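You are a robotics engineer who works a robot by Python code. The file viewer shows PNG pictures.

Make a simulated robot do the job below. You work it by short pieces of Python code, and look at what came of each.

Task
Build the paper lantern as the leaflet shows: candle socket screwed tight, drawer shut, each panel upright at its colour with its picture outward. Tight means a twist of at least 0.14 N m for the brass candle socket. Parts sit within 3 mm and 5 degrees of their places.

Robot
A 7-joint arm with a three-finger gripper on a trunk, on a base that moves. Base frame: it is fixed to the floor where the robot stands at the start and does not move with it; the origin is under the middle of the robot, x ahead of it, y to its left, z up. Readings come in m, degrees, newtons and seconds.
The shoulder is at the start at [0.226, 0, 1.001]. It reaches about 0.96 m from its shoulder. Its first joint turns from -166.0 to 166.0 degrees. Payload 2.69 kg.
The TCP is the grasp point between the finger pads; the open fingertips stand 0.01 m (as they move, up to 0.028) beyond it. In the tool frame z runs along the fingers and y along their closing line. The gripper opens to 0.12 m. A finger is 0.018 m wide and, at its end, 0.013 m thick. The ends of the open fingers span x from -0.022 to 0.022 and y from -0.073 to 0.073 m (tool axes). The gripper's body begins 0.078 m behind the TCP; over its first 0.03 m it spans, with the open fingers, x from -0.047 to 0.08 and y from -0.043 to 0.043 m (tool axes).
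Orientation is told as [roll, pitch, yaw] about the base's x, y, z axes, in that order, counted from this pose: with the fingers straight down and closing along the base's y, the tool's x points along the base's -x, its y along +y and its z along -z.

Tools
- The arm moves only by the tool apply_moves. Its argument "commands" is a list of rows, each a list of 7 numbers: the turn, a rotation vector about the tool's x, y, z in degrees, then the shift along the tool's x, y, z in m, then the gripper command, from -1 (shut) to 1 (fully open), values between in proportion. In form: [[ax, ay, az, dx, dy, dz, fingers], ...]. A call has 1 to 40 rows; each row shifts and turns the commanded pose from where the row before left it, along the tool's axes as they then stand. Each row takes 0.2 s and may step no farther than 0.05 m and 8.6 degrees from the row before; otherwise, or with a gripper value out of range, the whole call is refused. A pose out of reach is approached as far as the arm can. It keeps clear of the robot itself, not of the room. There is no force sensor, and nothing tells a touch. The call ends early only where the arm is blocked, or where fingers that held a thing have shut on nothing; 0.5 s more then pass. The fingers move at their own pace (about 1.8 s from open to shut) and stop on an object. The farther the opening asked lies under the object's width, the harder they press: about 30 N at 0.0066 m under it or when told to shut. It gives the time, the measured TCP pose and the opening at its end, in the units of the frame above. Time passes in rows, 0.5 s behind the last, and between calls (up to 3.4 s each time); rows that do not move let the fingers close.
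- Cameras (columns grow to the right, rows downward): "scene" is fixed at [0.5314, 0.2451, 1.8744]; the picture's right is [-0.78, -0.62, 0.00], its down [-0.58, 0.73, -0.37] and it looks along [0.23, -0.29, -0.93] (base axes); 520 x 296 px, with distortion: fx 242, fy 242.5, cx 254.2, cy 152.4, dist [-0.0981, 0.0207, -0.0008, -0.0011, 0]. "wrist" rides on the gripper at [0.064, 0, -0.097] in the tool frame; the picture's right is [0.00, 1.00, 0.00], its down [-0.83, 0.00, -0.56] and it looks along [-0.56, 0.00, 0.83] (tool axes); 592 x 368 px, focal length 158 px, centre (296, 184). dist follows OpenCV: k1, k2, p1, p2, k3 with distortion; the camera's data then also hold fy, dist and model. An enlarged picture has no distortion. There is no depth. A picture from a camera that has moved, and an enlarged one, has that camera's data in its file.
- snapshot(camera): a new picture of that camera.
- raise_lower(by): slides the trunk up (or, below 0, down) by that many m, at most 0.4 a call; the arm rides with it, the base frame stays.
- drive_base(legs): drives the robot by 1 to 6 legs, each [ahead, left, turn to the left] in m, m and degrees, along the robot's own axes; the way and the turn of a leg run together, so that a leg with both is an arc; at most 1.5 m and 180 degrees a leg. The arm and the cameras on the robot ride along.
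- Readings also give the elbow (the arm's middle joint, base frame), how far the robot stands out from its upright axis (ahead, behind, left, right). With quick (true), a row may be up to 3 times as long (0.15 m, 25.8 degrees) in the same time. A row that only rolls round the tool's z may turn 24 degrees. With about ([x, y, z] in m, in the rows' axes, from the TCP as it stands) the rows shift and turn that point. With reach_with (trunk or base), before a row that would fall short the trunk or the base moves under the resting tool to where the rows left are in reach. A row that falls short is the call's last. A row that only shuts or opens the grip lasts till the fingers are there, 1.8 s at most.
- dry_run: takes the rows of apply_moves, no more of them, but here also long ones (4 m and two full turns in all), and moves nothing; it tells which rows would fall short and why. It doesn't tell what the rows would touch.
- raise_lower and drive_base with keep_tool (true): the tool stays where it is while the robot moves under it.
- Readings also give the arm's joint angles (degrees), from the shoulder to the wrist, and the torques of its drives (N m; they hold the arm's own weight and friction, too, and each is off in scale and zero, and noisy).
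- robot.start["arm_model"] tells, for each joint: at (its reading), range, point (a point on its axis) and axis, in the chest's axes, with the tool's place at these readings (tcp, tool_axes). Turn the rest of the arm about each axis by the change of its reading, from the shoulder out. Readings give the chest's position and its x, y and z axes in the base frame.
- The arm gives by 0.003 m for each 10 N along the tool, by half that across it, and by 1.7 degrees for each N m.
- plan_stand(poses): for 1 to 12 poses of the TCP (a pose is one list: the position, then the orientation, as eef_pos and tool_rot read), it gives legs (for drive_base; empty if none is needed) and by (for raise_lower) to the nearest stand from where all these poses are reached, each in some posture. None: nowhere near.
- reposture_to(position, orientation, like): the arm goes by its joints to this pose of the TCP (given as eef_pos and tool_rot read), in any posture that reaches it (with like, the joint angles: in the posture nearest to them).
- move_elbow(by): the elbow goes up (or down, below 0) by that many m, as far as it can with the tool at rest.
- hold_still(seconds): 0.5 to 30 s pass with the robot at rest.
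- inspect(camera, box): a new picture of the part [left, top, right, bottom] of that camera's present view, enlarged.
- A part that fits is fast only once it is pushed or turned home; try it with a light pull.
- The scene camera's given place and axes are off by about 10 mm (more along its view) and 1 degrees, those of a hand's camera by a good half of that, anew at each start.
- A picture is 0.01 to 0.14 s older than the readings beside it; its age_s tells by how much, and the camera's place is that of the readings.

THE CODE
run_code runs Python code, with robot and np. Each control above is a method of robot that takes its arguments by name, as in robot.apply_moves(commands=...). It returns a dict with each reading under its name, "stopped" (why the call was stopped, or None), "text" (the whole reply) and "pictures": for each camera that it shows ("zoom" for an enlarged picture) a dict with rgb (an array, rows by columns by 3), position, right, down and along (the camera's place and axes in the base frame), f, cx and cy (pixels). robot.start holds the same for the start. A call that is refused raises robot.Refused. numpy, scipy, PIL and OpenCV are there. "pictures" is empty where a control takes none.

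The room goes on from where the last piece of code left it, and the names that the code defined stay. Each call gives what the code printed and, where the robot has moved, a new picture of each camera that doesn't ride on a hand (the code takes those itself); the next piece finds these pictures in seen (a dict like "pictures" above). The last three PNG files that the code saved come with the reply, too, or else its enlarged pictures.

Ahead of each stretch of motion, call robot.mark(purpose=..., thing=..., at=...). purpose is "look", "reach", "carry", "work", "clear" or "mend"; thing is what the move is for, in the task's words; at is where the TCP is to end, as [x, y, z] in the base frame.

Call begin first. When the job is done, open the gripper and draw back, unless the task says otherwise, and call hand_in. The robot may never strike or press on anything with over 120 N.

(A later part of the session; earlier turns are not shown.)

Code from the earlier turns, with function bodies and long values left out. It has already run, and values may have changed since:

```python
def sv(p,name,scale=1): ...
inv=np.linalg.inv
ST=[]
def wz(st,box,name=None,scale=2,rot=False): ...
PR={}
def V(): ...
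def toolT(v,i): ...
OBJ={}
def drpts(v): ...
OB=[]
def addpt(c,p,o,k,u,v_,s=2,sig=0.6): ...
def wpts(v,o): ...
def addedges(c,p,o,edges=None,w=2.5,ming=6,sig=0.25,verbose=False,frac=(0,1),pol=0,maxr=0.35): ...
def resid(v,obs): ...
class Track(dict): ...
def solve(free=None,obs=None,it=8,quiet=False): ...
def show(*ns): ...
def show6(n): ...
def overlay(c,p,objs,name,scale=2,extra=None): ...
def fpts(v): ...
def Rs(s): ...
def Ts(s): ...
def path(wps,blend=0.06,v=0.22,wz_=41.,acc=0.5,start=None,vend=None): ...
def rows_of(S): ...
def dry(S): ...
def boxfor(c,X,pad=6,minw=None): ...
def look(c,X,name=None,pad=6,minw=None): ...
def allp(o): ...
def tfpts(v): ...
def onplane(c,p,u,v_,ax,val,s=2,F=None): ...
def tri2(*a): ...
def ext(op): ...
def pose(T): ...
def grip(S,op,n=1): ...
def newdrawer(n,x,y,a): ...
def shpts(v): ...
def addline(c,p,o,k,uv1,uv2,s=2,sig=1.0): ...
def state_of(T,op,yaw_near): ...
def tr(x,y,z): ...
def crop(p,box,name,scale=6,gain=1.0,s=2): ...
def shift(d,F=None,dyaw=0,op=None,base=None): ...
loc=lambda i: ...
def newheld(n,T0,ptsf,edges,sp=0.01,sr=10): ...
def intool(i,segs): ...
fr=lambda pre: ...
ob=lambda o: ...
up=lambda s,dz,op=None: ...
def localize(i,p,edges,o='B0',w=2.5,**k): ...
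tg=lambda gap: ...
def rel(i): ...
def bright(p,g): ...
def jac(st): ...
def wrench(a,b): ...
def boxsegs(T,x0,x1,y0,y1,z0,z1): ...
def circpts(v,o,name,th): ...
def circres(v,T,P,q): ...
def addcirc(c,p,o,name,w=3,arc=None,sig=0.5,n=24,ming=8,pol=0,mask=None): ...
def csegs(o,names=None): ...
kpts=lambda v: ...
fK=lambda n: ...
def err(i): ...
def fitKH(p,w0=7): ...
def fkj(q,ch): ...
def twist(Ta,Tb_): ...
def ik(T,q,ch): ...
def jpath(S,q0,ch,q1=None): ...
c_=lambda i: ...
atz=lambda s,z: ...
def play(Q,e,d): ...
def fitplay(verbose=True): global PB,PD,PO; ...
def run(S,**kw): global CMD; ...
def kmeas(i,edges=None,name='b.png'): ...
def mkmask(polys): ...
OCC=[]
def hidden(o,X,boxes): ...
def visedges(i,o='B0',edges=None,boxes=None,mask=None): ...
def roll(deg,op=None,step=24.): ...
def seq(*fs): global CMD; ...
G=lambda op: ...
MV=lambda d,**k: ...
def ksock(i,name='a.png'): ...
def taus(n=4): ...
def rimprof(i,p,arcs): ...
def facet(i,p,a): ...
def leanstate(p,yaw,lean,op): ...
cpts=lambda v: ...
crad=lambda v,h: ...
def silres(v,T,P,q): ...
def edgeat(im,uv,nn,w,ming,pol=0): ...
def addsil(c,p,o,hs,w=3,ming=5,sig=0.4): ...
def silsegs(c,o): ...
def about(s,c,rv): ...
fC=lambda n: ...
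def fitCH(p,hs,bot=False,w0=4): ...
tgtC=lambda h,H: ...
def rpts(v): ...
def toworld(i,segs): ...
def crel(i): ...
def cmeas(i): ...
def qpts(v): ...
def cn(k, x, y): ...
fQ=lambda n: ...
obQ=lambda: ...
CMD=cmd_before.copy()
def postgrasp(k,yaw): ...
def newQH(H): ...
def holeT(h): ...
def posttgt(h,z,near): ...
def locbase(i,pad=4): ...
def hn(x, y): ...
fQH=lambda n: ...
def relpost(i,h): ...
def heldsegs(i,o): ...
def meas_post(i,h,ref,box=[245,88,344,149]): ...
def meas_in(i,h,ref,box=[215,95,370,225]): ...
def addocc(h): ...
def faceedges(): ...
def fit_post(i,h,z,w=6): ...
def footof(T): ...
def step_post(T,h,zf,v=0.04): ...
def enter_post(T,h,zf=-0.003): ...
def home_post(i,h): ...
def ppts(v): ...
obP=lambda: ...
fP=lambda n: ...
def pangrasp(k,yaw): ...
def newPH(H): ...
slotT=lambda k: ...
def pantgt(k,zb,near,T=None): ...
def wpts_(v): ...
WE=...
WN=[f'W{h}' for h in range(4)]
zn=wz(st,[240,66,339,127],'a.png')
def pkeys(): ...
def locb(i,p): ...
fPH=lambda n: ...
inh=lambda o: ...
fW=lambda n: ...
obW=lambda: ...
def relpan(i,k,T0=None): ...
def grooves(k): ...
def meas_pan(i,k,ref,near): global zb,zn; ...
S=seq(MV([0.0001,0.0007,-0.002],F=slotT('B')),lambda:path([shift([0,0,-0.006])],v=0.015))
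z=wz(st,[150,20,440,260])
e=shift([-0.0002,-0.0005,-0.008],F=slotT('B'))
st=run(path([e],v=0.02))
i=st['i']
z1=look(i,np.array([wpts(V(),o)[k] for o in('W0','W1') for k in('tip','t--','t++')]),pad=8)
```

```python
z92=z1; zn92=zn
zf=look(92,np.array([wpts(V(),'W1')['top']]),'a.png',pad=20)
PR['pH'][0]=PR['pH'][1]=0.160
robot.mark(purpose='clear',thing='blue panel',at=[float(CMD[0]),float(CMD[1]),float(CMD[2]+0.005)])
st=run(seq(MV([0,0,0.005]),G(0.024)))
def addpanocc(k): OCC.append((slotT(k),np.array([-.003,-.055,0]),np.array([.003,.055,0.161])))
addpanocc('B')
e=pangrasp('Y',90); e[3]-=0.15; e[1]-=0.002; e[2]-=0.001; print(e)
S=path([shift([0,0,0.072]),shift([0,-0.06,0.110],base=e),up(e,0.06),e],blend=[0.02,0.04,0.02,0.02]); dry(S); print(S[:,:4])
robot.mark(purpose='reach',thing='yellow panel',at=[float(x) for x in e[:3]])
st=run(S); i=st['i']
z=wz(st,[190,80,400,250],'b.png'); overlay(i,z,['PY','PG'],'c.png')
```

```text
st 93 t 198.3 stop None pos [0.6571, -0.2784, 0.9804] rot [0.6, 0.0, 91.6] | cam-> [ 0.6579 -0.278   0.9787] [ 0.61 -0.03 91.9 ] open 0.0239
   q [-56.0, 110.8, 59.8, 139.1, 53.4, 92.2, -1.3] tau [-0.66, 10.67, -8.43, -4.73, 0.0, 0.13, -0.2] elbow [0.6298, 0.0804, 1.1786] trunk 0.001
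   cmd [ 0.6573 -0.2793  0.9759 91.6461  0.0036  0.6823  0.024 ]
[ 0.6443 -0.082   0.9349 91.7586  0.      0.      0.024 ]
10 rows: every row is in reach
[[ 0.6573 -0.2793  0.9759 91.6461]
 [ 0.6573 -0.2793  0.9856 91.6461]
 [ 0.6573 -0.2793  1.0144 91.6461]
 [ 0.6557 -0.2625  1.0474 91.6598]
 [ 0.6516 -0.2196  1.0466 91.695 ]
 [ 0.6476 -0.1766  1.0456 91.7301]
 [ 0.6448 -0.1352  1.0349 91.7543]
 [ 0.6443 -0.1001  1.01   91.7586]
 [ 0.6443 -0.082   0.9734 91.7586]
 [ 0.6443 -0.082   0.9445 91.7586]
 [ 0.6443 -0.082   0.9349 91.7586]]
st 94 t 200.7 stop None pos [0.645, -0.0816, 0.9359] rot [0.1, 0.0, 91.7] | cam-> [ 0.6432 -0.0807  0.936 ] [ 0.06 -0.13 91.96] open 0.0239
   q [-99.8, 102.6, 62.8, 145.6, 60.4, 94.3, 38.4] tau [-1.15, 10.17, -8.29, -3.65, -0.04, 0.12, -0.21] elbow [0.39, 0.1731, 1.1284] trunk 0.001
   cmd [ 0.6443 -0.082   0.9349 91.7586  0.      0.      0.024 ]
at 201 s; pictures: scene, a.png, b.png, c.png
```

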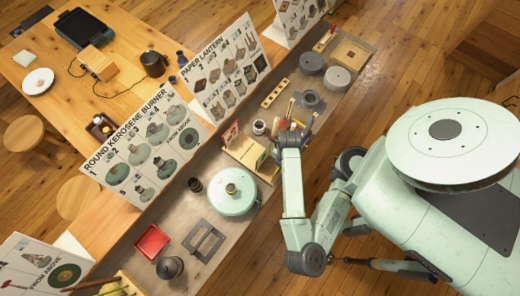

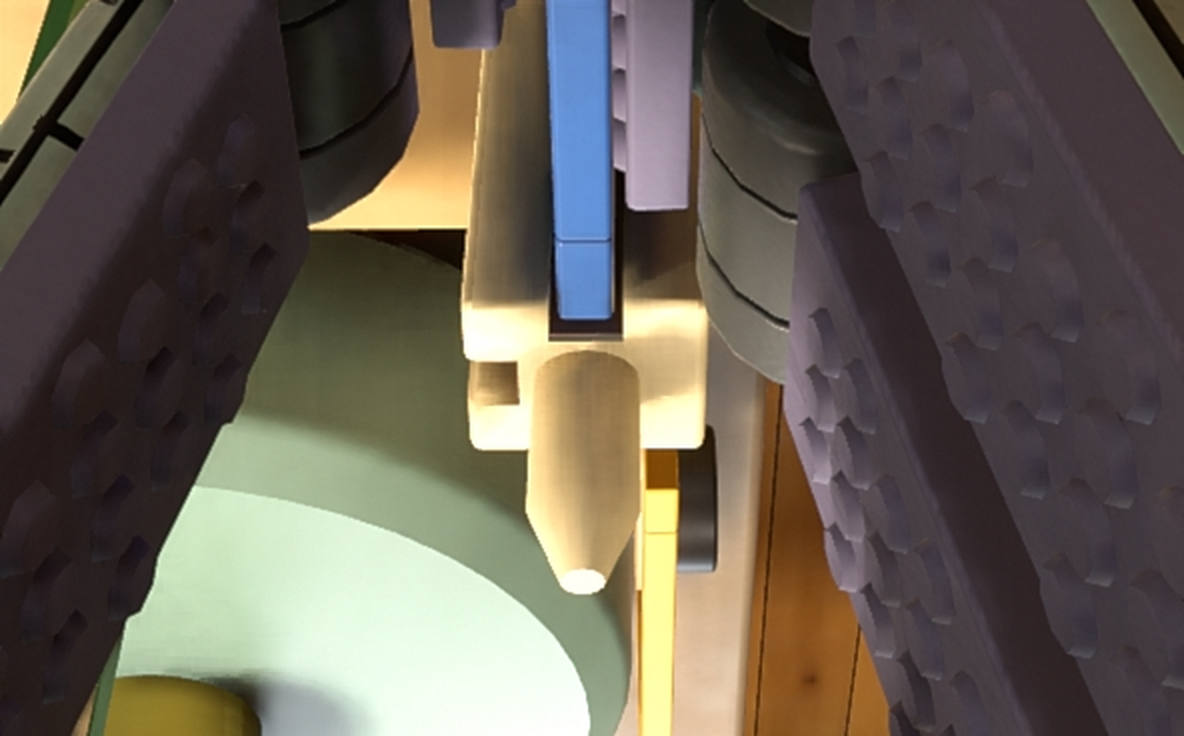

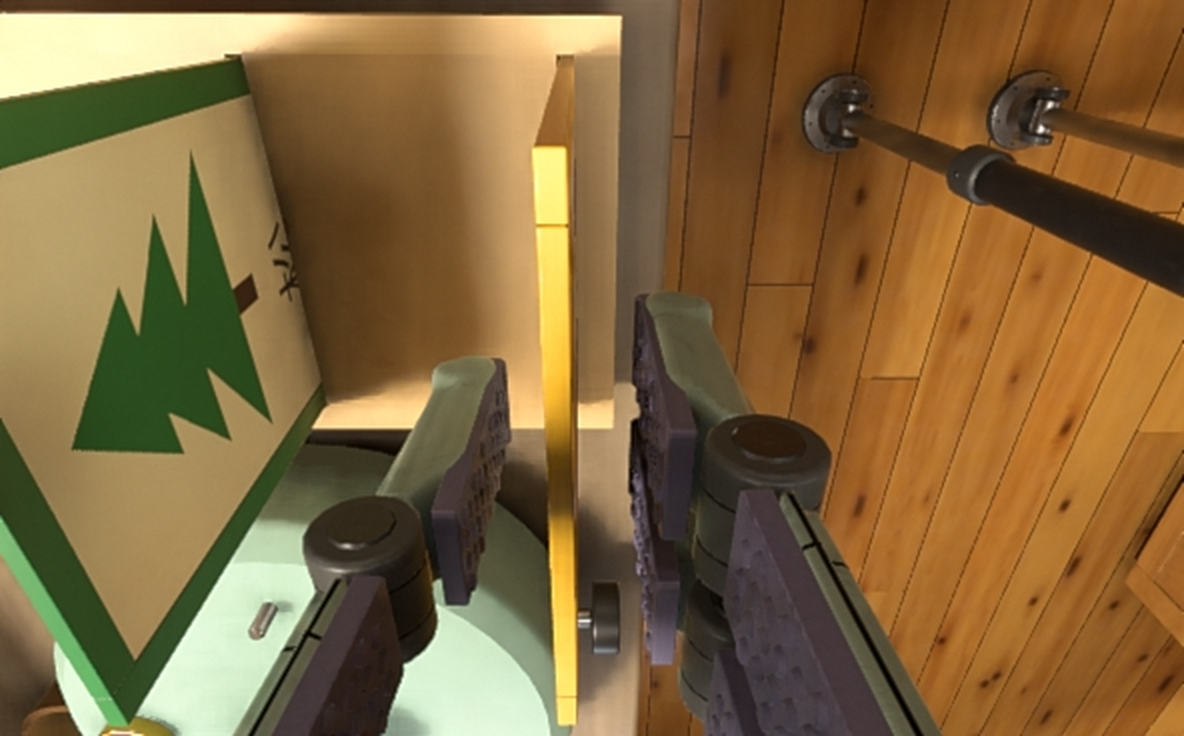

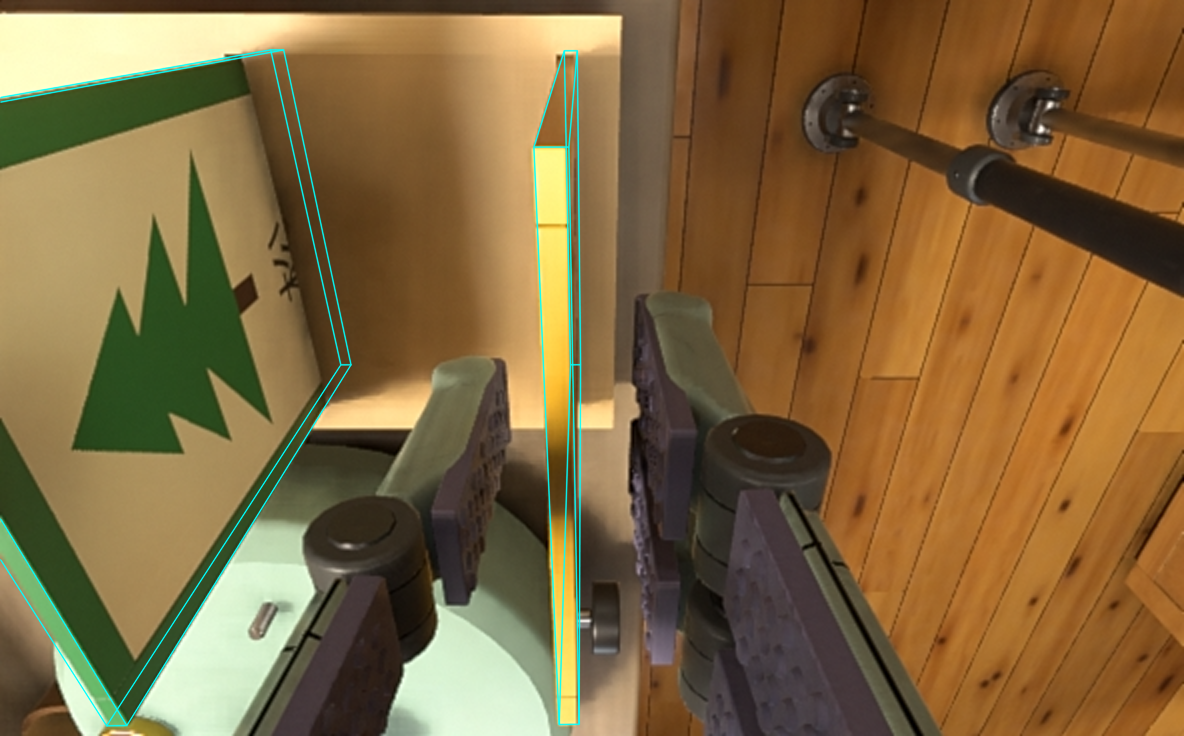

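```python
st=run(seq(MV([0.0006,0,0],op=0.018),G(0.0))); i=st['i']
H=inv(toolT(V(),i))@OBJ['PY'][0](V()); print(H[:3,3]); newPH(H)
PR['PH_4'][0]=PR['PH_4'][1]=np.radians(0.6)
e=pantgt('Y',0.182,182)-np.r_[0.0005,0.0005,0.003,0.2,0,0,0]; print(e)
a=CMD.copy(); a[2]=e[2]+0.006; a[3]+=35
S=path([up(CMD,0.045),a,up(e,0.008),e],blend=[0.01,0.045,0.008,0.01],v=[0.1,0.22,0.22,0.06]); dry(S); print(S[:,:4])
robot.mark(purpose='carry',thing='yellow panel',at=[float(x) for x in e[:3]])
st=run(S); i=st['i']
zt_=wz(st,[190,80,400,250],'b.png'); zn=wz(st,[240,66,339,127],'a.png'); zb=look(i,np.vstack([allp('B0')]+[wpts(V(),o)['tip'] for o in WN]),pad=8); overlay(i,zb,['B0']+WN,'c.png',extra=heldsegs(i,'PH'))
```

```text
st 95 t 201.9 stop None pos [0.6448, -0.0802, 0.938] rot [0.0, 0.0, 91.7] | cam-> [ 0.6442 -0.0806  0.9372] [-0.01 -0.01 91.89] open 0.0042
   q [-99.8, 102.5, 62.8, 145.4, 60.5, 94.3, 38.5] tau [-0.57, 10.41, -8.19, -3.68, 0.04, 0.13, -0.18] elbow [0.39, 0.1731, 1.1284] trunk 0.001
   cmd [ 0.6449 -0.082   0.9349 91.7586  0.      0.      0.    ]
[-0.0004  0.0001 -0.0053]
[  0.7199  -0.3382   1.159  181.6506  -0.5997  -0.0194   0.    ]
16 rows: would fall short: row 7, 8, 9, 10, 11, 12, 13, 14, 15 (row 7: the arm would meet the robot's body; short by 0.019 m and 4.0 degrees; another posture of the arm reaches the last pose; with reach_with the robot looks for a place from which the rows are in reach)
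[[  0.6449  -0.082    0.9349  91.7586]
 [  0.6449  -0.082    0.9437  91.7586]
 [  0.6449  -0.082    0.9625  91.7586]
 [  0.6449  -0.082    0.9845  92.7641]
 [  0.6449  -0.082    1.0213  99.596 ]
 [  0.6449  -0.082    1.0621 107.2981]
 [  0.6449  -0.082    1.1028 115.0002]
 [  0.6457  -0.0849   1.1403 122.7024]
 [  0.6509  -0.1027   1.1609 130.4043]
 [  0.6604  -0.1349   1.1654 138.1061]
 [  0.6709  -0.1709   1.1656 145.8077]
 [  0.6814  -0.2068   1.1659 153.5094]
 [  0.692   -0.2428   1.1662 161.211 ]
 [  0.7025  -0.2787   1.1665 168.9127]
 [  0.7127  -0.3134   1.1668 176.3512]
 [  0.7192  -0.3356   1.1662 181.1097]
 [  0.7199  -0.3382   1.159  181.6506]]
st 96 t 203.8 stop None pos [0.6453, -0.0836, 1.1359] rot [0.0, 0.2, 121.3] | cam-> [ 0.6458 -0.0828  1.1366] [  0.06   0.09 121.61] open 0.0042
   q [-91.6, 111.9, 39.3, 120.8, 40.5, 115.1, 7.2] tau [-0.75, 11.27, -7.11, -5.07, 0.06, 0.01, -0.12] elbow [0.4343, 0.149, 1.1969] trunk 0.001
   cmd [  0.7199  -0.3382   1.159  181.6506  -0.5997  -0.0194   0.    ]
at 204 s; pictures: scene, b.png, a.png, c.png
```

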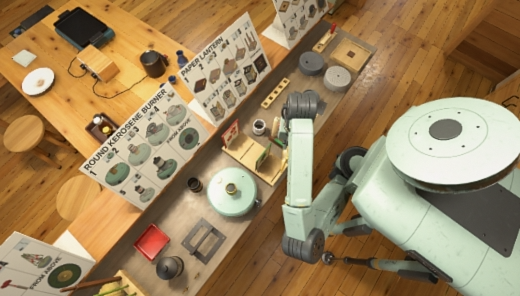

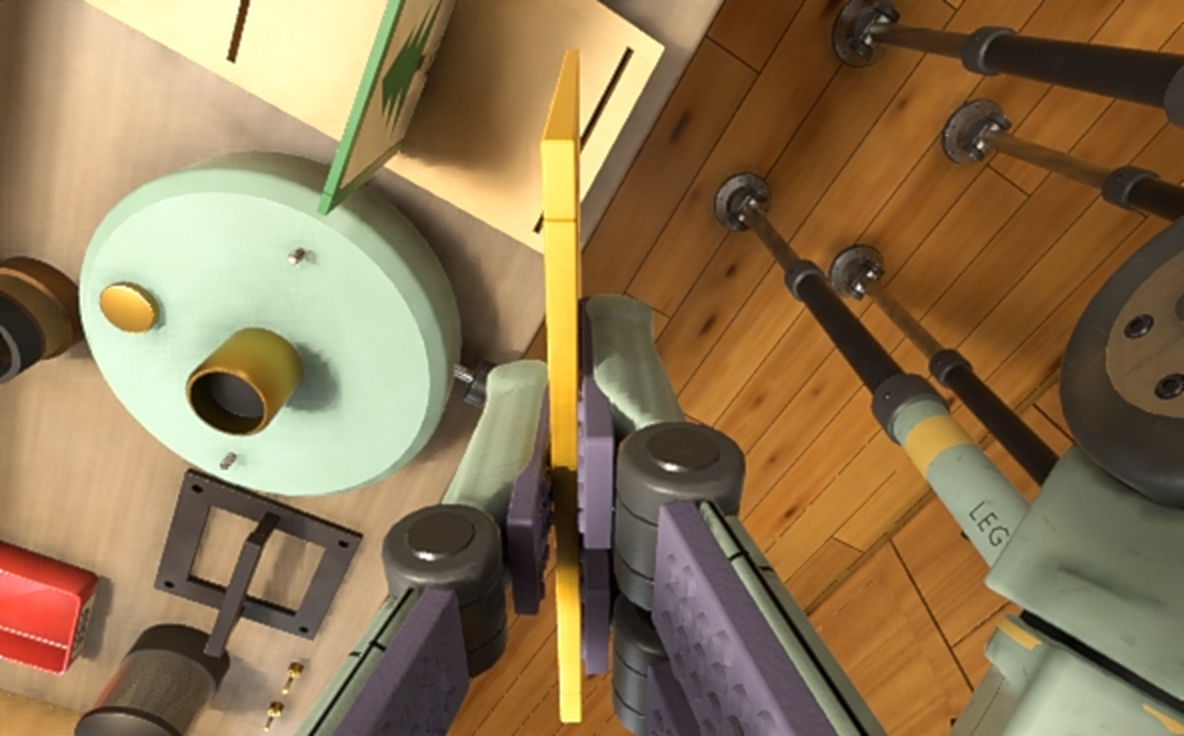

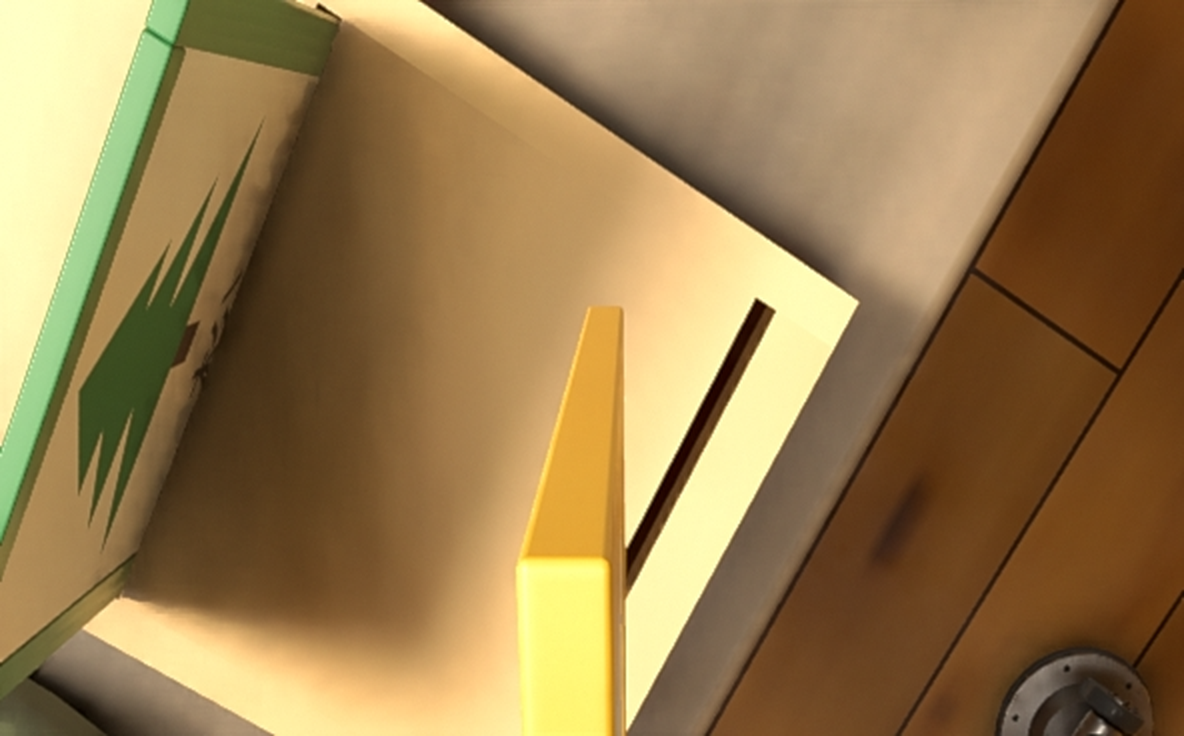

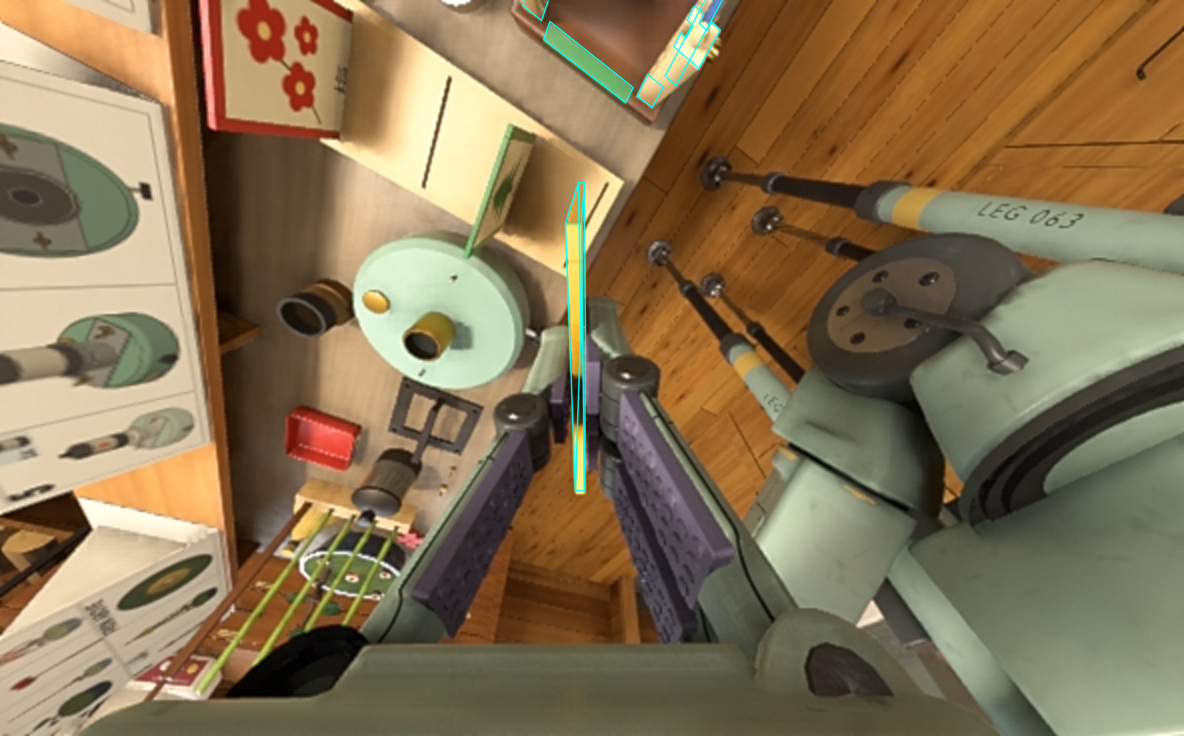

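```python
def ok(S):
    t=robot.dry_run(commands=rows_of(S))['text']; print(len(S)-1,'rows:',t); return t.startswith('every row')
CMD=np.r_[0.6450,-0.0840,1.1335,121.4,0,0,0]; ST[96]['cmd']=CMD.copy()
n,f,l,r=pkeys()
for k,uv in [('b'+l+n,(589,307)),('b'+r+n,(623.5,307)),('t'+l+n,(517,558)),('t'+r+n,(611,558))]: addpt('T',zn,'PH',k,*uv)
for k,uv in [('t'+l+f,(560.5,723)),('t'+r+f,(581,723))]: addpt('T',zt_,'PH',k,*uv)
def topedges(p):
    n,f,l,r=pkeys(); solve(fPH,ob('PH'),quiet=True)
    print(addedges('T',p,'PH',[('t'+l+n,'t'+l+f,(0.03,0.25)),('t'+l+f,'t'+l+n,(0.02,0.25)),('t'+r+f,'t'+r+n,(0.01,0.12))],w=2,sig=0.35)); solve(fPH,ob('PH')); inh('PH')
topedges(zt_)
e=pantgt('Y',0.181,182)-np.r_[0.0005,0.0005,0.003,0.0,0,0,0]; print(e)
for m in ([0.68,-0.10,1.160,135],[0.70,-0.10,1.162,137],[0.72,-0.10,1.163,140]):
    S=path([np.r_[m,0,0,0],up(e,0.008),e],blend=[0.03,0.008,0.01],v=[0.2,0.22,0.06])
    if ok(S): break
print(S[:,:4])
```

```text
3
rms 0.53 n 18 last step 3.47e-05
PH [ 0.22 -0.06  1.62 -0.    0.69 -0.09]
[  0.72    -0.338    1.1563 181.9398  -0.689   -0.0252   0.    ]
10 rows: would fall short: row 1, 2, 3, 4, 5, 6, 7, 8 (row 1: the arm would meet the robot's body; short by 0.006 m and 2.0 degrees; another posture of the arm reaches the last pose; with reach_with the robot looks for a place from which the rows are in reach)
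10 rows: would fall short: row 1, 2, 3, 4, 5, 6, 7, 8 (row 1: the arm would meet the robot's body; short by 0.007 m and 2.0 degrees; another posture of the arm reaches the last pose; with reach_with the robot looks for a place from which the rows are in reach)
11 rows: would fall short: row 1, 2, 3, 4, 5, 6, 7, 8, 10 (row 1: the arm would meet the robot's body; short by 0.007 m and 2.0 degrees; another posture of the arm reaches the last pose; with reach_with the robot looks for a place from which the rows are in reach)
[[  0.645   -0.084    1.1335 121.4   ]
 [  0.6512  -0.0853   1.136  122.9458]
 [  0.6699  -0.0893   1.1433 127.5779]
 [  0.6986  -0.0959   1.1546 134.7743]
 [  0.7179  -0.1152   1.1623 142.2389]
 [  0.72    -0.1536   1.1633 149.4475]
 [  0.72    -0.1937   1.1635 156.5066]
 [  0.72    -0.2337   1.1638 163.5657]
 [  0.72    -0.2738   1.164  170.6248]
 [  0.72    -0.3119   1.1642 177.3529]
 [  0.72    -0.3358   1.1634 181.5574]
 [  0.72    -0.338    1.1563 181.9398]]
at 204 s; pictures: scene
```

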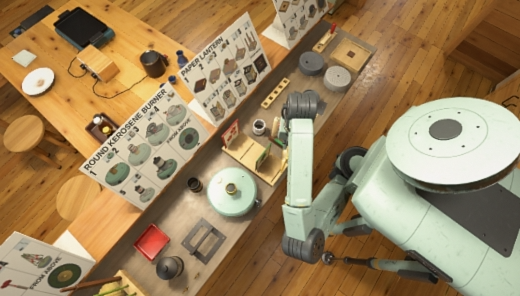

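```python
for d,dy in [([0.02,0,0],0),([0.02,0,-0.01],0),([0,-0.02,0],0),([0,0,-0.02],0),([0,0,0],5),([0,0,0],-5),([0.02,-0.02,0],0),([0.045,0,0],0),([0.045,0,0.01],0),([0,0,0],0),([0.03,0,0],5)]:
    print(d,dy,end=' '); ok(np.array([CMD,shift(d,dyaw=dy)]))
```

```text
[0.02, 0, 0] 0 1 rows: would fall short: row 1 (row 1: the arm would meet the robot's body; short by 0.019 m and 0.0 degrees; another posture of the arm reaches the last pose; with reach_with the robot looks for a place from which the rows are in reach)
[0.02, 0, -0.01] 0 1 rows: every row is in reach
[0, -0.02, 0] 0 1 rows: every row is in reach
[0, 0, -0.02] 0 1 rows: every row is in reach
[0, 0, 0] 5 1 rows: every row is in reach
[0, 0, 0] -5 1 rows: every row is in reach
[0.02, -0.02, 0] 0 1 rows: every row is in reach
[0.045, 0, 0] 0 1 rows: would fall short: row 1 (row 1: the arm would meet the robot's body; short by 0.044 m and 0.0 degrees; another posture of the arm reaches the last pose; with reach_with the robot looks for a place from which the rows are in reach)
[0.045, 0, 0.01] 0 1 rows: would fall short: row 1 (row 1: the arm would meet the robot's body; short by 0.046 m and 0.0 degrees; another posture of the arm reaches the last pose; with reach_with the robot looks for a place from which the rows are in reach)
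[0, 0, 0] 0 1 rows: every row is in reach
[0.03, 0, 0] 5 1 rows: would fall short: row 1 (row 1: the arm would meet the robot's body; short by 0.03 m and 5.0 degrees; another posture of the arm reaches the last pose; with reach_with the robot looks for a place from which the rows are in reach)
at 204 s; pictures: scene
```

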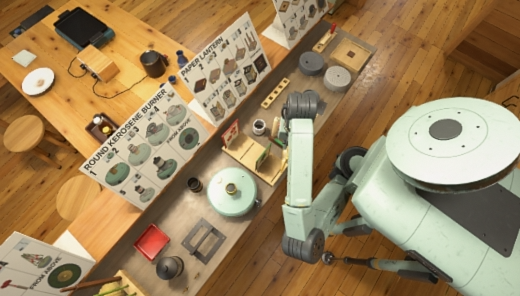

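```python
def okq(S): return robot.dry_run(commands=rows_of(S))['text']
def panclear(S,dz=0.002):
    v=V(); H=OBJ['PH'][0](v); best=9
    B=np.array([[0,y,-v['pH'],1] for y in np.linspace(-v['pW'],v['pW'],23)]).T
    tips=np.array([wpts(v,o)['tip'] for o in WN])
    for a,b in zip(S[:-2],S[1:-1]):
        for u in np.linspace(0,1,6):
            X=(Ts(a+(b-a)*u)@H@B)[:3].T; X[:,2]+=dz
            for t in tips:
                d=np.hypot(np.maximum(np.linalg.norm(X[:,:2]-t[:2],axis=1)-0.012,0),np.maximum(X[:,2]-t[2],0)).min(); best=min(best,d)
    return best
for m in ([0.655,-0.13,1.16,135],[0.67,-0.135,1.158,137],[0.68,-0.14,1.155,140],[0.645,-0.135,1.16,140]):
  for m0 in (None,[0.655,-0.11,1.135,128]):
    w=([] if m0 is None else [np.r_[m0,0,0,0]])+[np.r_[m,0,0,0],np.r_[m[0]+0.012,-0.18,1.165,m[3]+9,0,0,0],up(e,0.008),e]
    S=path(w,blend=[0.02]*(len(w)-2)+[0.008,0.01],v=[0.2]*(len(w)-1)+[0.06])
    print(m,m0,round(panclear(S),4),okq(S)[:150])
```

```text
[0.655, -0.13, 1.16, 135] None 0.0111 would fall short: row 1, 2, 3, 4, 5, 6, 7, 8, 9 (row 1: the arm would meet the robot's body; short by 0.007 m and 2.0 degrees; another posture of the 
[0.655, -0.13, 1.16, 135] [0.655, -0.11, 1.135, 128] 0.0111 would fall short: row 1, 2, 3, 4, 5, 6, 7, 8, 9 (row 1: the arm would meet the robot's body; short by 0.008 m and 2.0 degrees; another posture of the 
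[0.67, -0.135, 1.158, 137] None 0.0111 would fall short: row 1, 2, 3, 4, 5, 6, 7, 8, 9 (row 1: the arm would meet the robot's body; short by 0.007 m and 2.0 degrees; another posture of the 
[0.67, -0.135, 1.158, 137] [0.655, -0.11, 1.135, 128] 0.0111 would fall short: row 1, 2, 3, 4, 5, 6, 7, 8, 9 (row 1: the arm would meet the robot's body; short by 0.008 m and 2.0 degrees; another posture of the 
[0.68, -0.14, 1.155, 140] None 0.0111 would fall short: row 1, 2, 3, 4, 5, 6, 7, 8, 9 (row 1: the arm would meet the robot's body; short by 0.007 m and 2.0 degrees; another posture of the 
[0.68, -0.14, 1.155, 140] [0.655, -0.11, 1.135, 128] 0.0111 would fall short: row 1, 2, 3, 4, 5, 6, 7, 8, 9 (row 1: the arm would meet the robot's body; short by 0.008 m and 2.0 degrees; another posture of the 
[0.645, -0.135, 1.16, 140] None 0.0113 would fall short: row 1, 2, 3, 4, 5, 6, 7, 8 (row 1: the arm would meet the robot's body; short by 0.006 m and 2.0 degrees; another posture of the arm
[0.645, -0.135, 1.16, 140] [0.655, -0.11, 1.135, 128] 0.0113 would fall short: row 1, 2, 3, 4, 5, 6, 7, 8 (row 1: the arm would meet the robot's body; short by 0.008 m and 2.0 degrees; another posture of the arm
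at 204 s; pictures: scene
```

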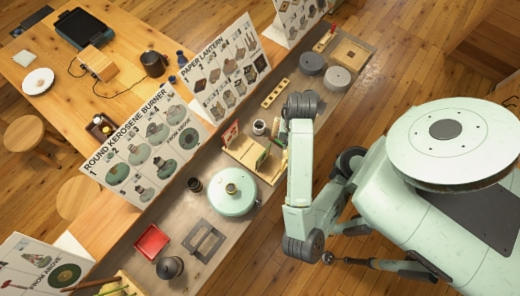

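```python
robot.mark(purpose='carry',thing='yellow panel',at=[float(x) for x in e[:3]])
r=robot.move_elbow(by=0.05); print(r['text'])
S=path([np.r_[0.655,-0.125,1.163,133,0,0,0],up(e,0.008),e],blend=[0.025,0.008,0.01],v=[0.2,0.22,0.06]); print(panclear(S)); ok(S)
```

```text
t: 204.2
eef_pos: [0.6455, -0.0835, 1.1355]
tool_rot: [0.0, 0.1, 121.4]
opening: 0.0042
joint angles: [-91.6, 111.9, 39.4, 120.8, 40.5, 115.0, 7.2]
joint torques: [-0.58, 10.33, -7.43, -5.47, 0.02, 0.16, -0.14]
elbow: [0.4343, 0.149, 1.1969]
out of reach, approached as far as the arm can: row 1
trunk travel left (down, up): [-0.612, 0.001]
robot x, y, heading: [0.1922, -0.1754, -0.1]
stands out: [0.509, 0.306, 0.4, 0.306]
chest position: [0.3189, -0.1769, 1.0346]
chest axes: [[1.0, -0.0003, 0.0], [0.0003, 1.0, 0.0], [0.0, 0.0, 1.0]]
0.011079066036494112
10 rows: would fall short: row 1, 2, 3, 4, 5, 6, 7, 8, 9 (row 1: the arm would meet the robot's body; short by 0.008 m and 2.0 degrees; another posture of the arm reaches the last pose; with reach_with the robot looks for a place from which the rows are in reach)
at 204 s; pictures: scene
```

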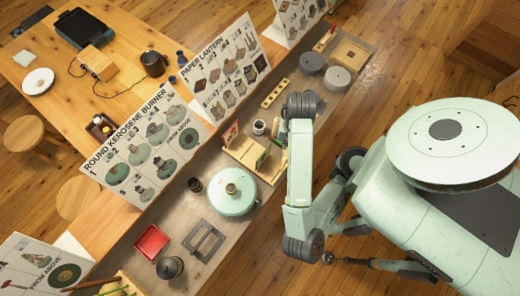

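```python
res=[]
for m0 in ([0.675,-0.10,1.125,128],[0.69,-0.11,1.125,131],[0.70,-0.10,1.12,133],[0.665,-0.115,1.128,128]):
  for m in ([0.70,-0.15,1.155,142],[0.72,-0.15,1.155,145],[0.74,-0.15,1.155,148]):
    w=[np.r_[m0,0,0,0],np.r_[m,0,0,0],np.r_[0.5*(m[0]+0.72),-0.19,1.165,m[3]+9,0,0,0],up(e,0.006),e]
    S=path(w,blend=[0.02]*(len(w)-2)+[0.006,0.01],v=[0.2]*(len(w)-1)+[0.06])
    t=okq(S); print(m0,m,round(panclear(S),4),t[:130]); res.append((S,t))
```

```text
[0.675, -0.1, 1.125, 128] [0.7, -0.15, 1.155, 142] 0.0097 every row is in reach
[0.675, -0.1, 1.125, 128] [0.72, -0.15, 1.155, 145] 0.0097 every row is in reach
[0.675, -0.1, 1.125, 128] [0.74, -0.15, 1.155, 148] 0.0097 every row is in reach
[0.69, -0.11, 1.125, 131] [0.7, -0.15, 1.155, 142] 0.0097 every row is in reach
[0.69, -0.11, 1.125, 131] [0.72, -0.15, 1.155, 145] 0.0097 every row is in reach
[0.69, -0.11, 1.125, 131] [0.74, -0.15, 1.155, 148] 0.0096 every row is in reach
[0.7, -0.1, 1.12, 133] [0.7, -0.15, 1.155, 142] 0.0097 every row is in reach
[0.7, -0.1, 1.12, 133] [0.72, -0.15, 1.155, 145] 0.0097 every row is in reach
[0.7, -0.1, 1.12, 133] [0.74, -0.15, 1.155, 148] 0.0096 every row is in reach
[0.665, -0.115, 1.128, 128] [0.7, -0.15, 1.155, 142] 0.0097 would fall short: row 1, 2, 3, 4, 5, 6, 7 (row 1: the arm would meet the robot's body; short by 0.01 m and 2.0 degrees; another po
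[0.665, -0.115, 1.128, 128] [0.72, -0.15, 1.155, 145] 0.0097 would fall short: row 1, 2, 3, 4, 5, 6, 8 (row 1: the arm would meet the robot's body; short by 0.01 m and 2.0 degrees; another po
[0.665, -0.115, 1.128, 128] [0.74, -0.15, 1.155, 148] 0.0096 would fall short: row 1, 2, 3, 4, 5, 6, 7, 8, 9 (row 1: the arm would meet the robot's body; short by 0.009 m and 2.0 degrees; ano
at 204 s; pictures: scene
```

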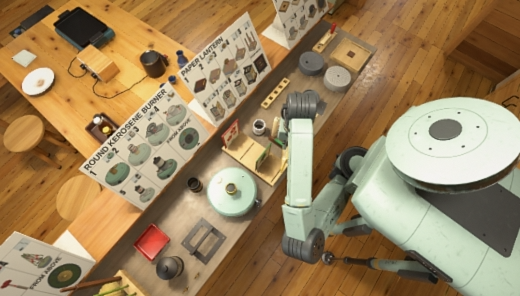

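```python
def go(S):
    assert ok(S); st=run(S)
    if 'out of reach' in st['r']['text']: print('SHORT',st['r']['text'])
    return st
st=go(res[4][0]); i=st['i']
def first_pan(i):
    global zn,zb,zt_
    st=ST[i]; zt_=wz(st,[190,80,400,250]); zn=wz(st,[240,66,339,127],'a.png'); zb=look(i,np.vstack([allp('B0')]+[wpts(V(),o)['tip'] for o in WN]),pad=8)
    locb(i,zb); overlay(i,zb,['B0']+WN,'c.png',extra=heldsegs(i,'PH')); overlay(i,zn,['B0']+WN,'b.png',extra=heldsegs(i,'PH'))
first_pan(i); relpan(i,'Y'); grooves('Y'); print(err(i))
```

```text
10 rows: every row is in reach
st 97 t 206.6 stop None pos [0.7208, -0.3381, 1.1605] rot [0.8, 0.3, -178.1] | cam-> [ 0.721  -0.3376  1.1588] [   0.72    0.3  -177.83] open 0.0042
   q [-39.8, 122.6, 53.3, 104.8, 46.4, 109.8, -86.1] tau [-1.34, 11.0, -9.0, -4.95, 0.13, 0.09, -0.15] elbow [0.6602, -0.0133, 1.245] trunk 0.001
   cmd [  0.72    -0.338    1.1563 181.9398  -0.689   -0.0252   0.    ]
rms 0.65 n 22 last step 0.000382
edges 11 tool (array([ 0.7207, -0.3376,  1.1592]), array([   0.7 ,    0.22, -178.06]))
bottom- [  0.19 -52.85 180.63] bottom+ [  0.19  54.36 181.03] top [  0.15   0.15 340.83] yaw 0.00
grooves [('W2', array([ -0.32, -54.81, 160.91])), ('W3', array([ -0.02,  55.39, 160.31]))]
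[ 0.0007  0.0004  0.0028  0.0011 -0.0075 -0.2169  0.    ]
at 207 s; pictures: scene, a.png, c.png, b.png
```

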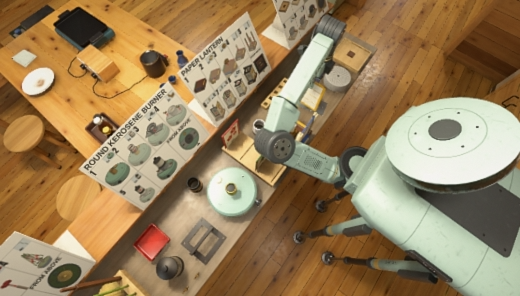

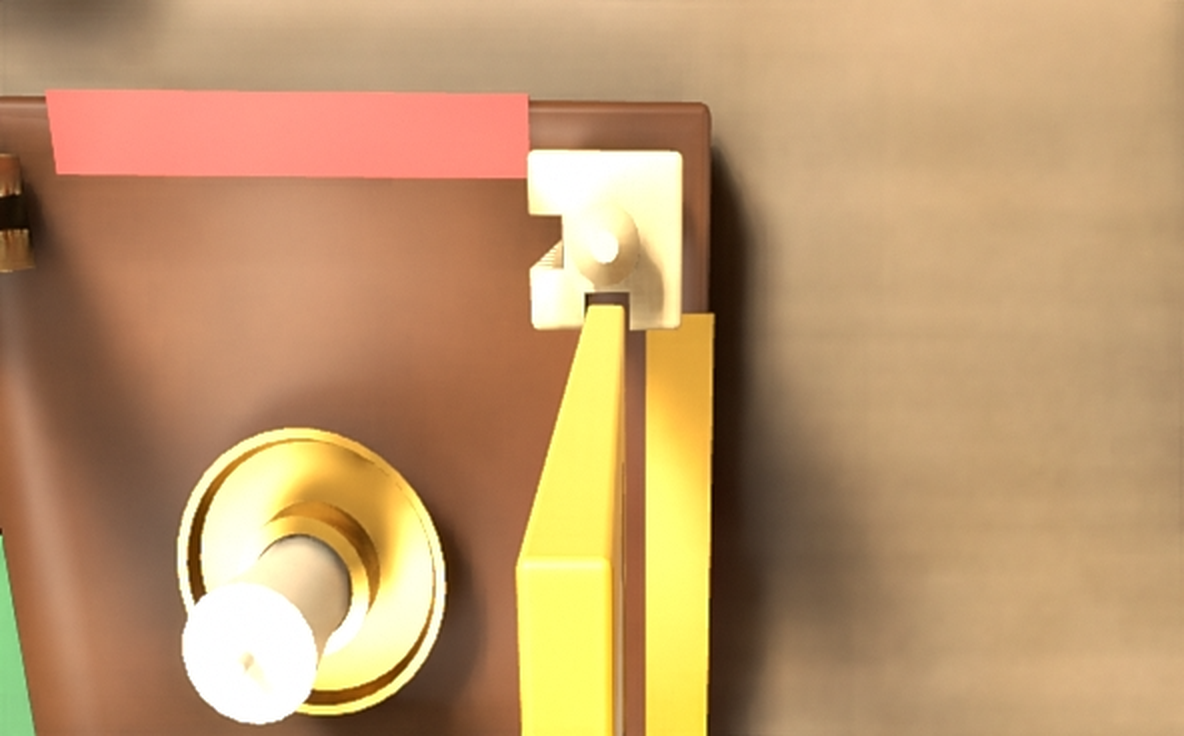

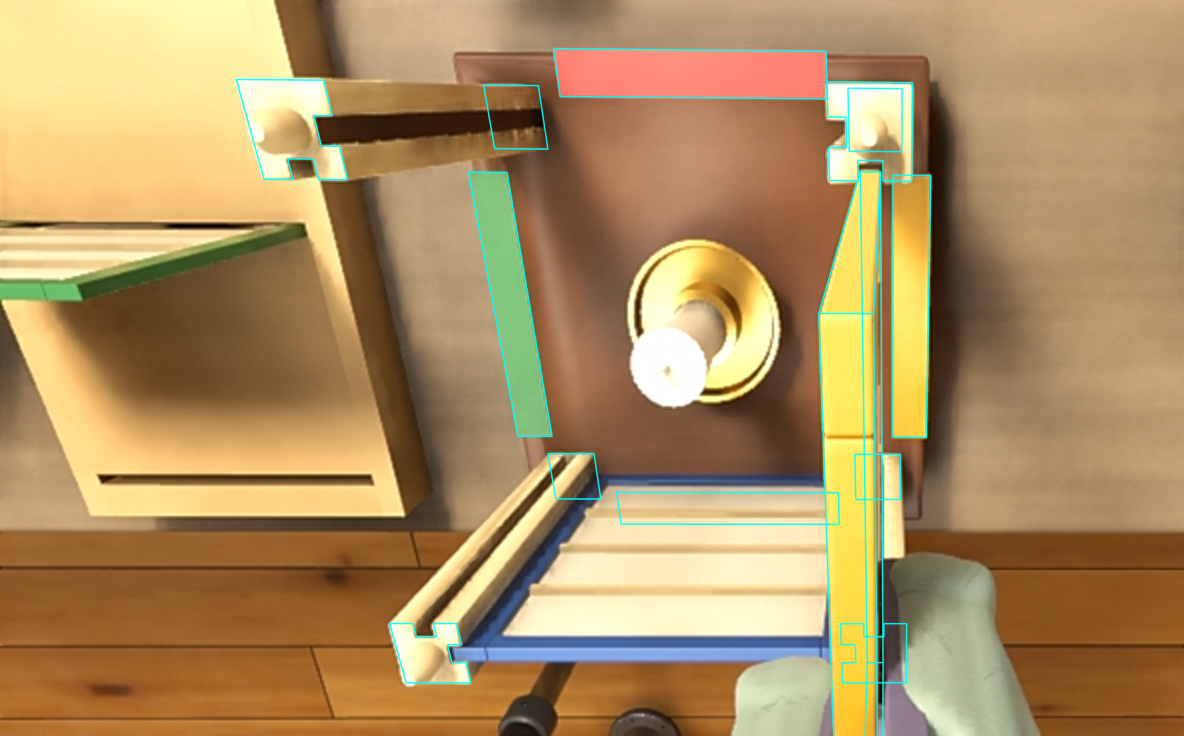

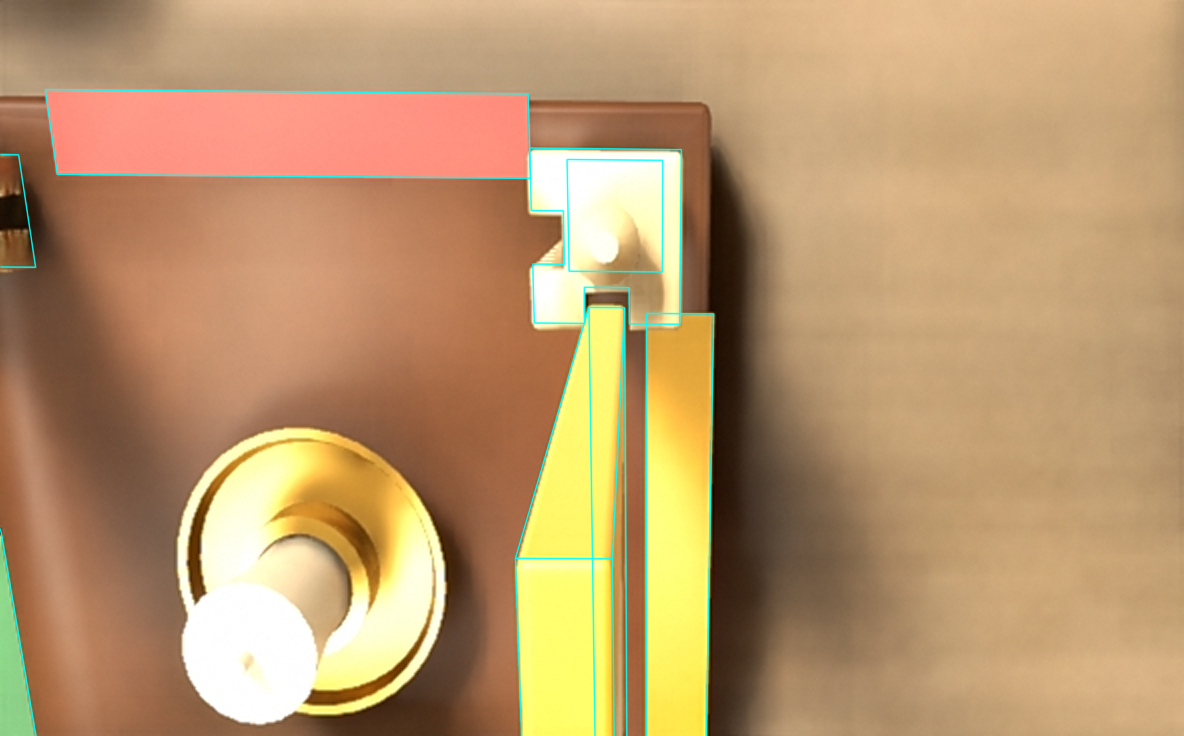

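```python
OB[:]=[q for q in OB if q['o']!='W3']
addpt(97,zn,'W3','tip',603,247)
for w in (3,1.5):
    print(addedges(97,zn,'W3',[e_ for e_ in WE],w=w,frac=(0.15,0.85))); solve(lambda n:n.startswith('W3_'),ob('W3'))
inh('W3')
def botc(T): return (T@np.r_[0,0,-V()['pH'],1])[:3]
def pan_corr(i,k):
    v=V(); T=inv(slotT(k))@toolT(v,i)@OBJ['PH'][0](v); b=botc(T); g0,g1=grooves(k); g=(g0+g1)/2
    dy=np.degrees(-(g1[0]-g0[0])/0.11)*0.7-np.degrees(np.arctan2(T[1,0],T[0,0]))
    return np.r_[g[:2]-b[:2],b[2]],dy
d,dy=pan_corr(97,'Y'); print(d,dy)
st=go(path([shift([d[0],d[1],0.1635-d[2]],F=slotT('Y'),dyaw=dy if abs(dy)>0.2 else 0)],v=0.05)); T=meas_pan(st['i'],'Y',97,'W3')
```

```text
12
rms 1.34 n 26 last step 0.00959
12
rms 1.39 n 26 last step 0.0127
W3 [ 0.14 -0.07  0.47 -0.01  0.    0.58]
grooves [('W2', array([ -0.32, -54.81, 160.91])), ('W3', array([ -0.09,  55.03, 160.77]))]
[-0.0004 -0.0006  0.1808] -0.0880898620868161
3 rows: every row is in reach
st 98 t 207.6 stop None pos [0.7188, -0.3376, 1.1408] rot [0.8, 0.3, -178.2] | cam-> [ 0.7198 -0.3366  1.141 ] [   0.66    0.17 -177.96] open 0.0042
   q [-40.6, 121.3, 54.2, 107.6, 47.3, 107.9, -86.5] tau [-1.05, 11.56, -8.8, -4.94, -0.05, 0.06, -0.22] elbow [0.663, -0.0061, 1.24] trunk 0.001
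   cmd [  0.7193  -0.3376   1.139  181.9398  -0.689   -0.0252   0.    ]
rms 0.47 n 20 last step 1.27e-05
edges 10 tool (array([ 0.7196, -0.337 ,  1.1408]), array([   0.72,    0.38, -178.18]))
bottom- [ -0.75 -53.09 162.27] bottom+ [ -0.59  54.12 162.79] top [ -0.97  -0.26 322.53] yaw -0.08
grooves [('W2', array([ -0.32, -54.81, 160.91])), ('W3', array([ -0.09,  55.03, 160.77]))]
2 F [ 0.03 -1.68  0.44  0.35  0.21  0.07] err [ 0.0009  0.0011  0.0019 -0.085  -0.0981 -0.2785  0.    ]
at 208 s; pictures: scene, c.png, b.png
```

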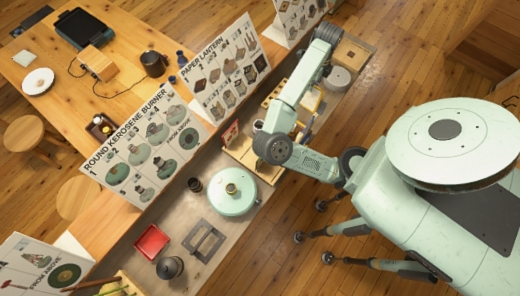

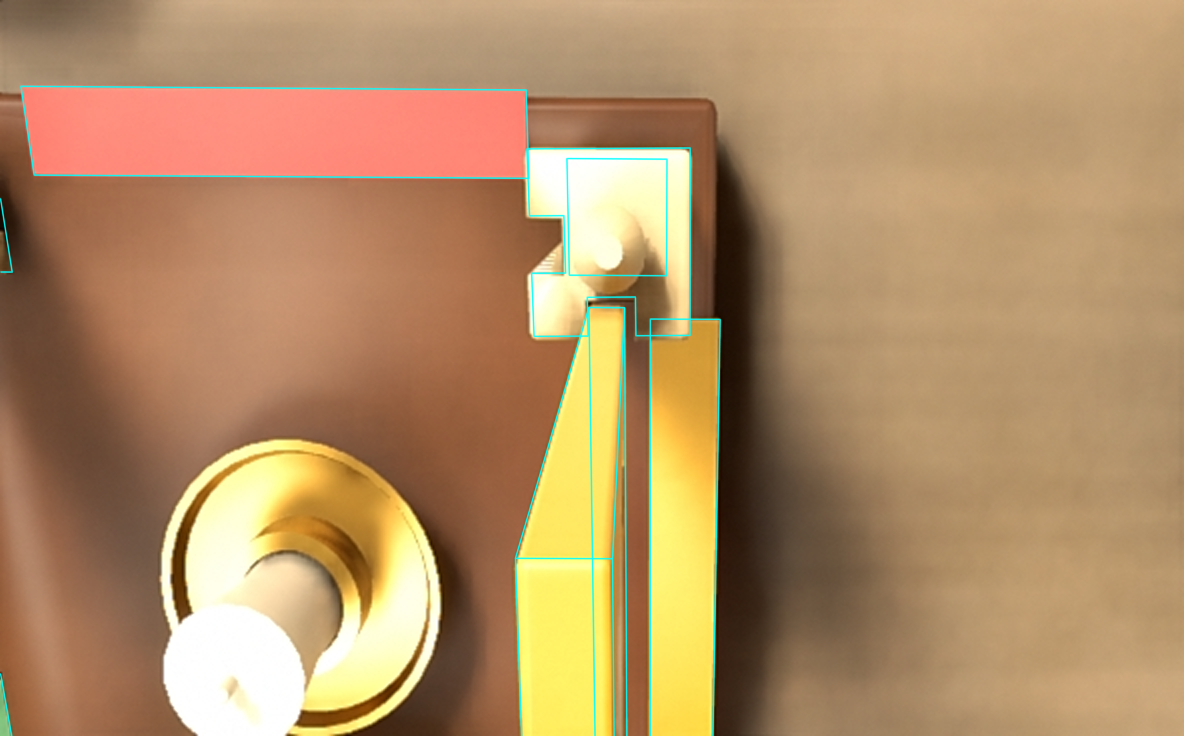

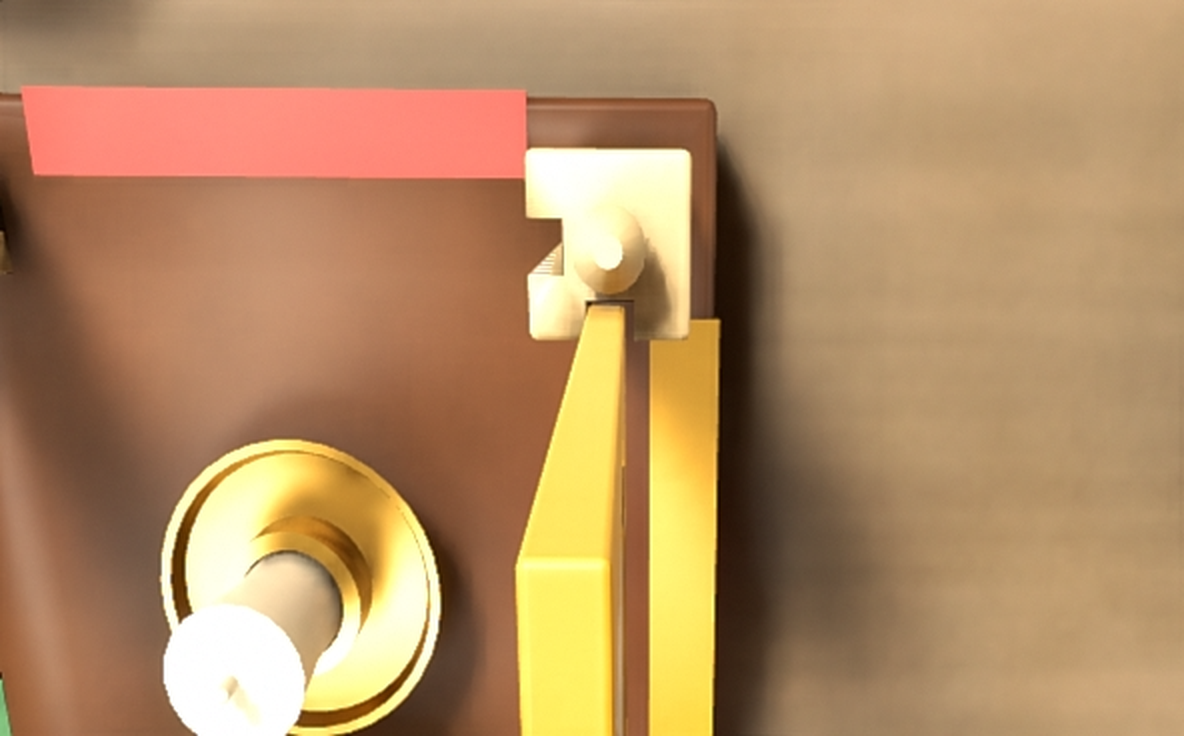

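```python
S=seq(MV([0.0003,-0.0004,-0.0007],F=slotT('Y')),lambda:path([shift([0,0,-0.0055])],v=0.015))
st=go(S); T=meas_pan(st['i'],'Y',98,'W3')
```

```text
3 rows: every row is in reach
st 99 t 208.4 stop None pos [0.7202, -0.3371, 1.1348] rot [0.8, 0.3, -178.2] | cam-> [ 0.7194 -0.3368  1.1341] [   0.68    0.31 -178.05] open 0.0042
   q [-40.7, 120.9, 54.5, 108.5, 47.6, 107.3, -86.7] tau [-1.31, 10.59, -8.76, -4.7, 0.09, 0.05, -0.14] elbow [0.6639, -0.0034, 1.2353] trunk 0.001
   cmd [  0.7189  -0.3379   1.1328 181.9398  -0.689   -0.0252   0.    ]
rms 0.50 n 20 last step 3.55e-05
edges 10 tool (array([ 0.7199, -0.337 ,  1.135 ]), array([   0.7 ,    0.32, -178.13]))
bottom- [ -0.67 -53.32 156.42] bottom+ [ -0.56  53.89 156.99] top [ -0.78  -0.56 316.7 ] yaw -0.06
grooves [('W2', array([ -0.32, -54.81, 160.91])), ('W3', array([ -0.09,  55.03, 160.77]))]
2 F [-0.15  1.92 -1.69 -0.46 -0.2  -0.08] err [ 0.001   0.0012  0.0022 -0.0605 -0.0494 -0.3035  0.    ]
at 208 s; pictures: scene, c.png, b.png
```

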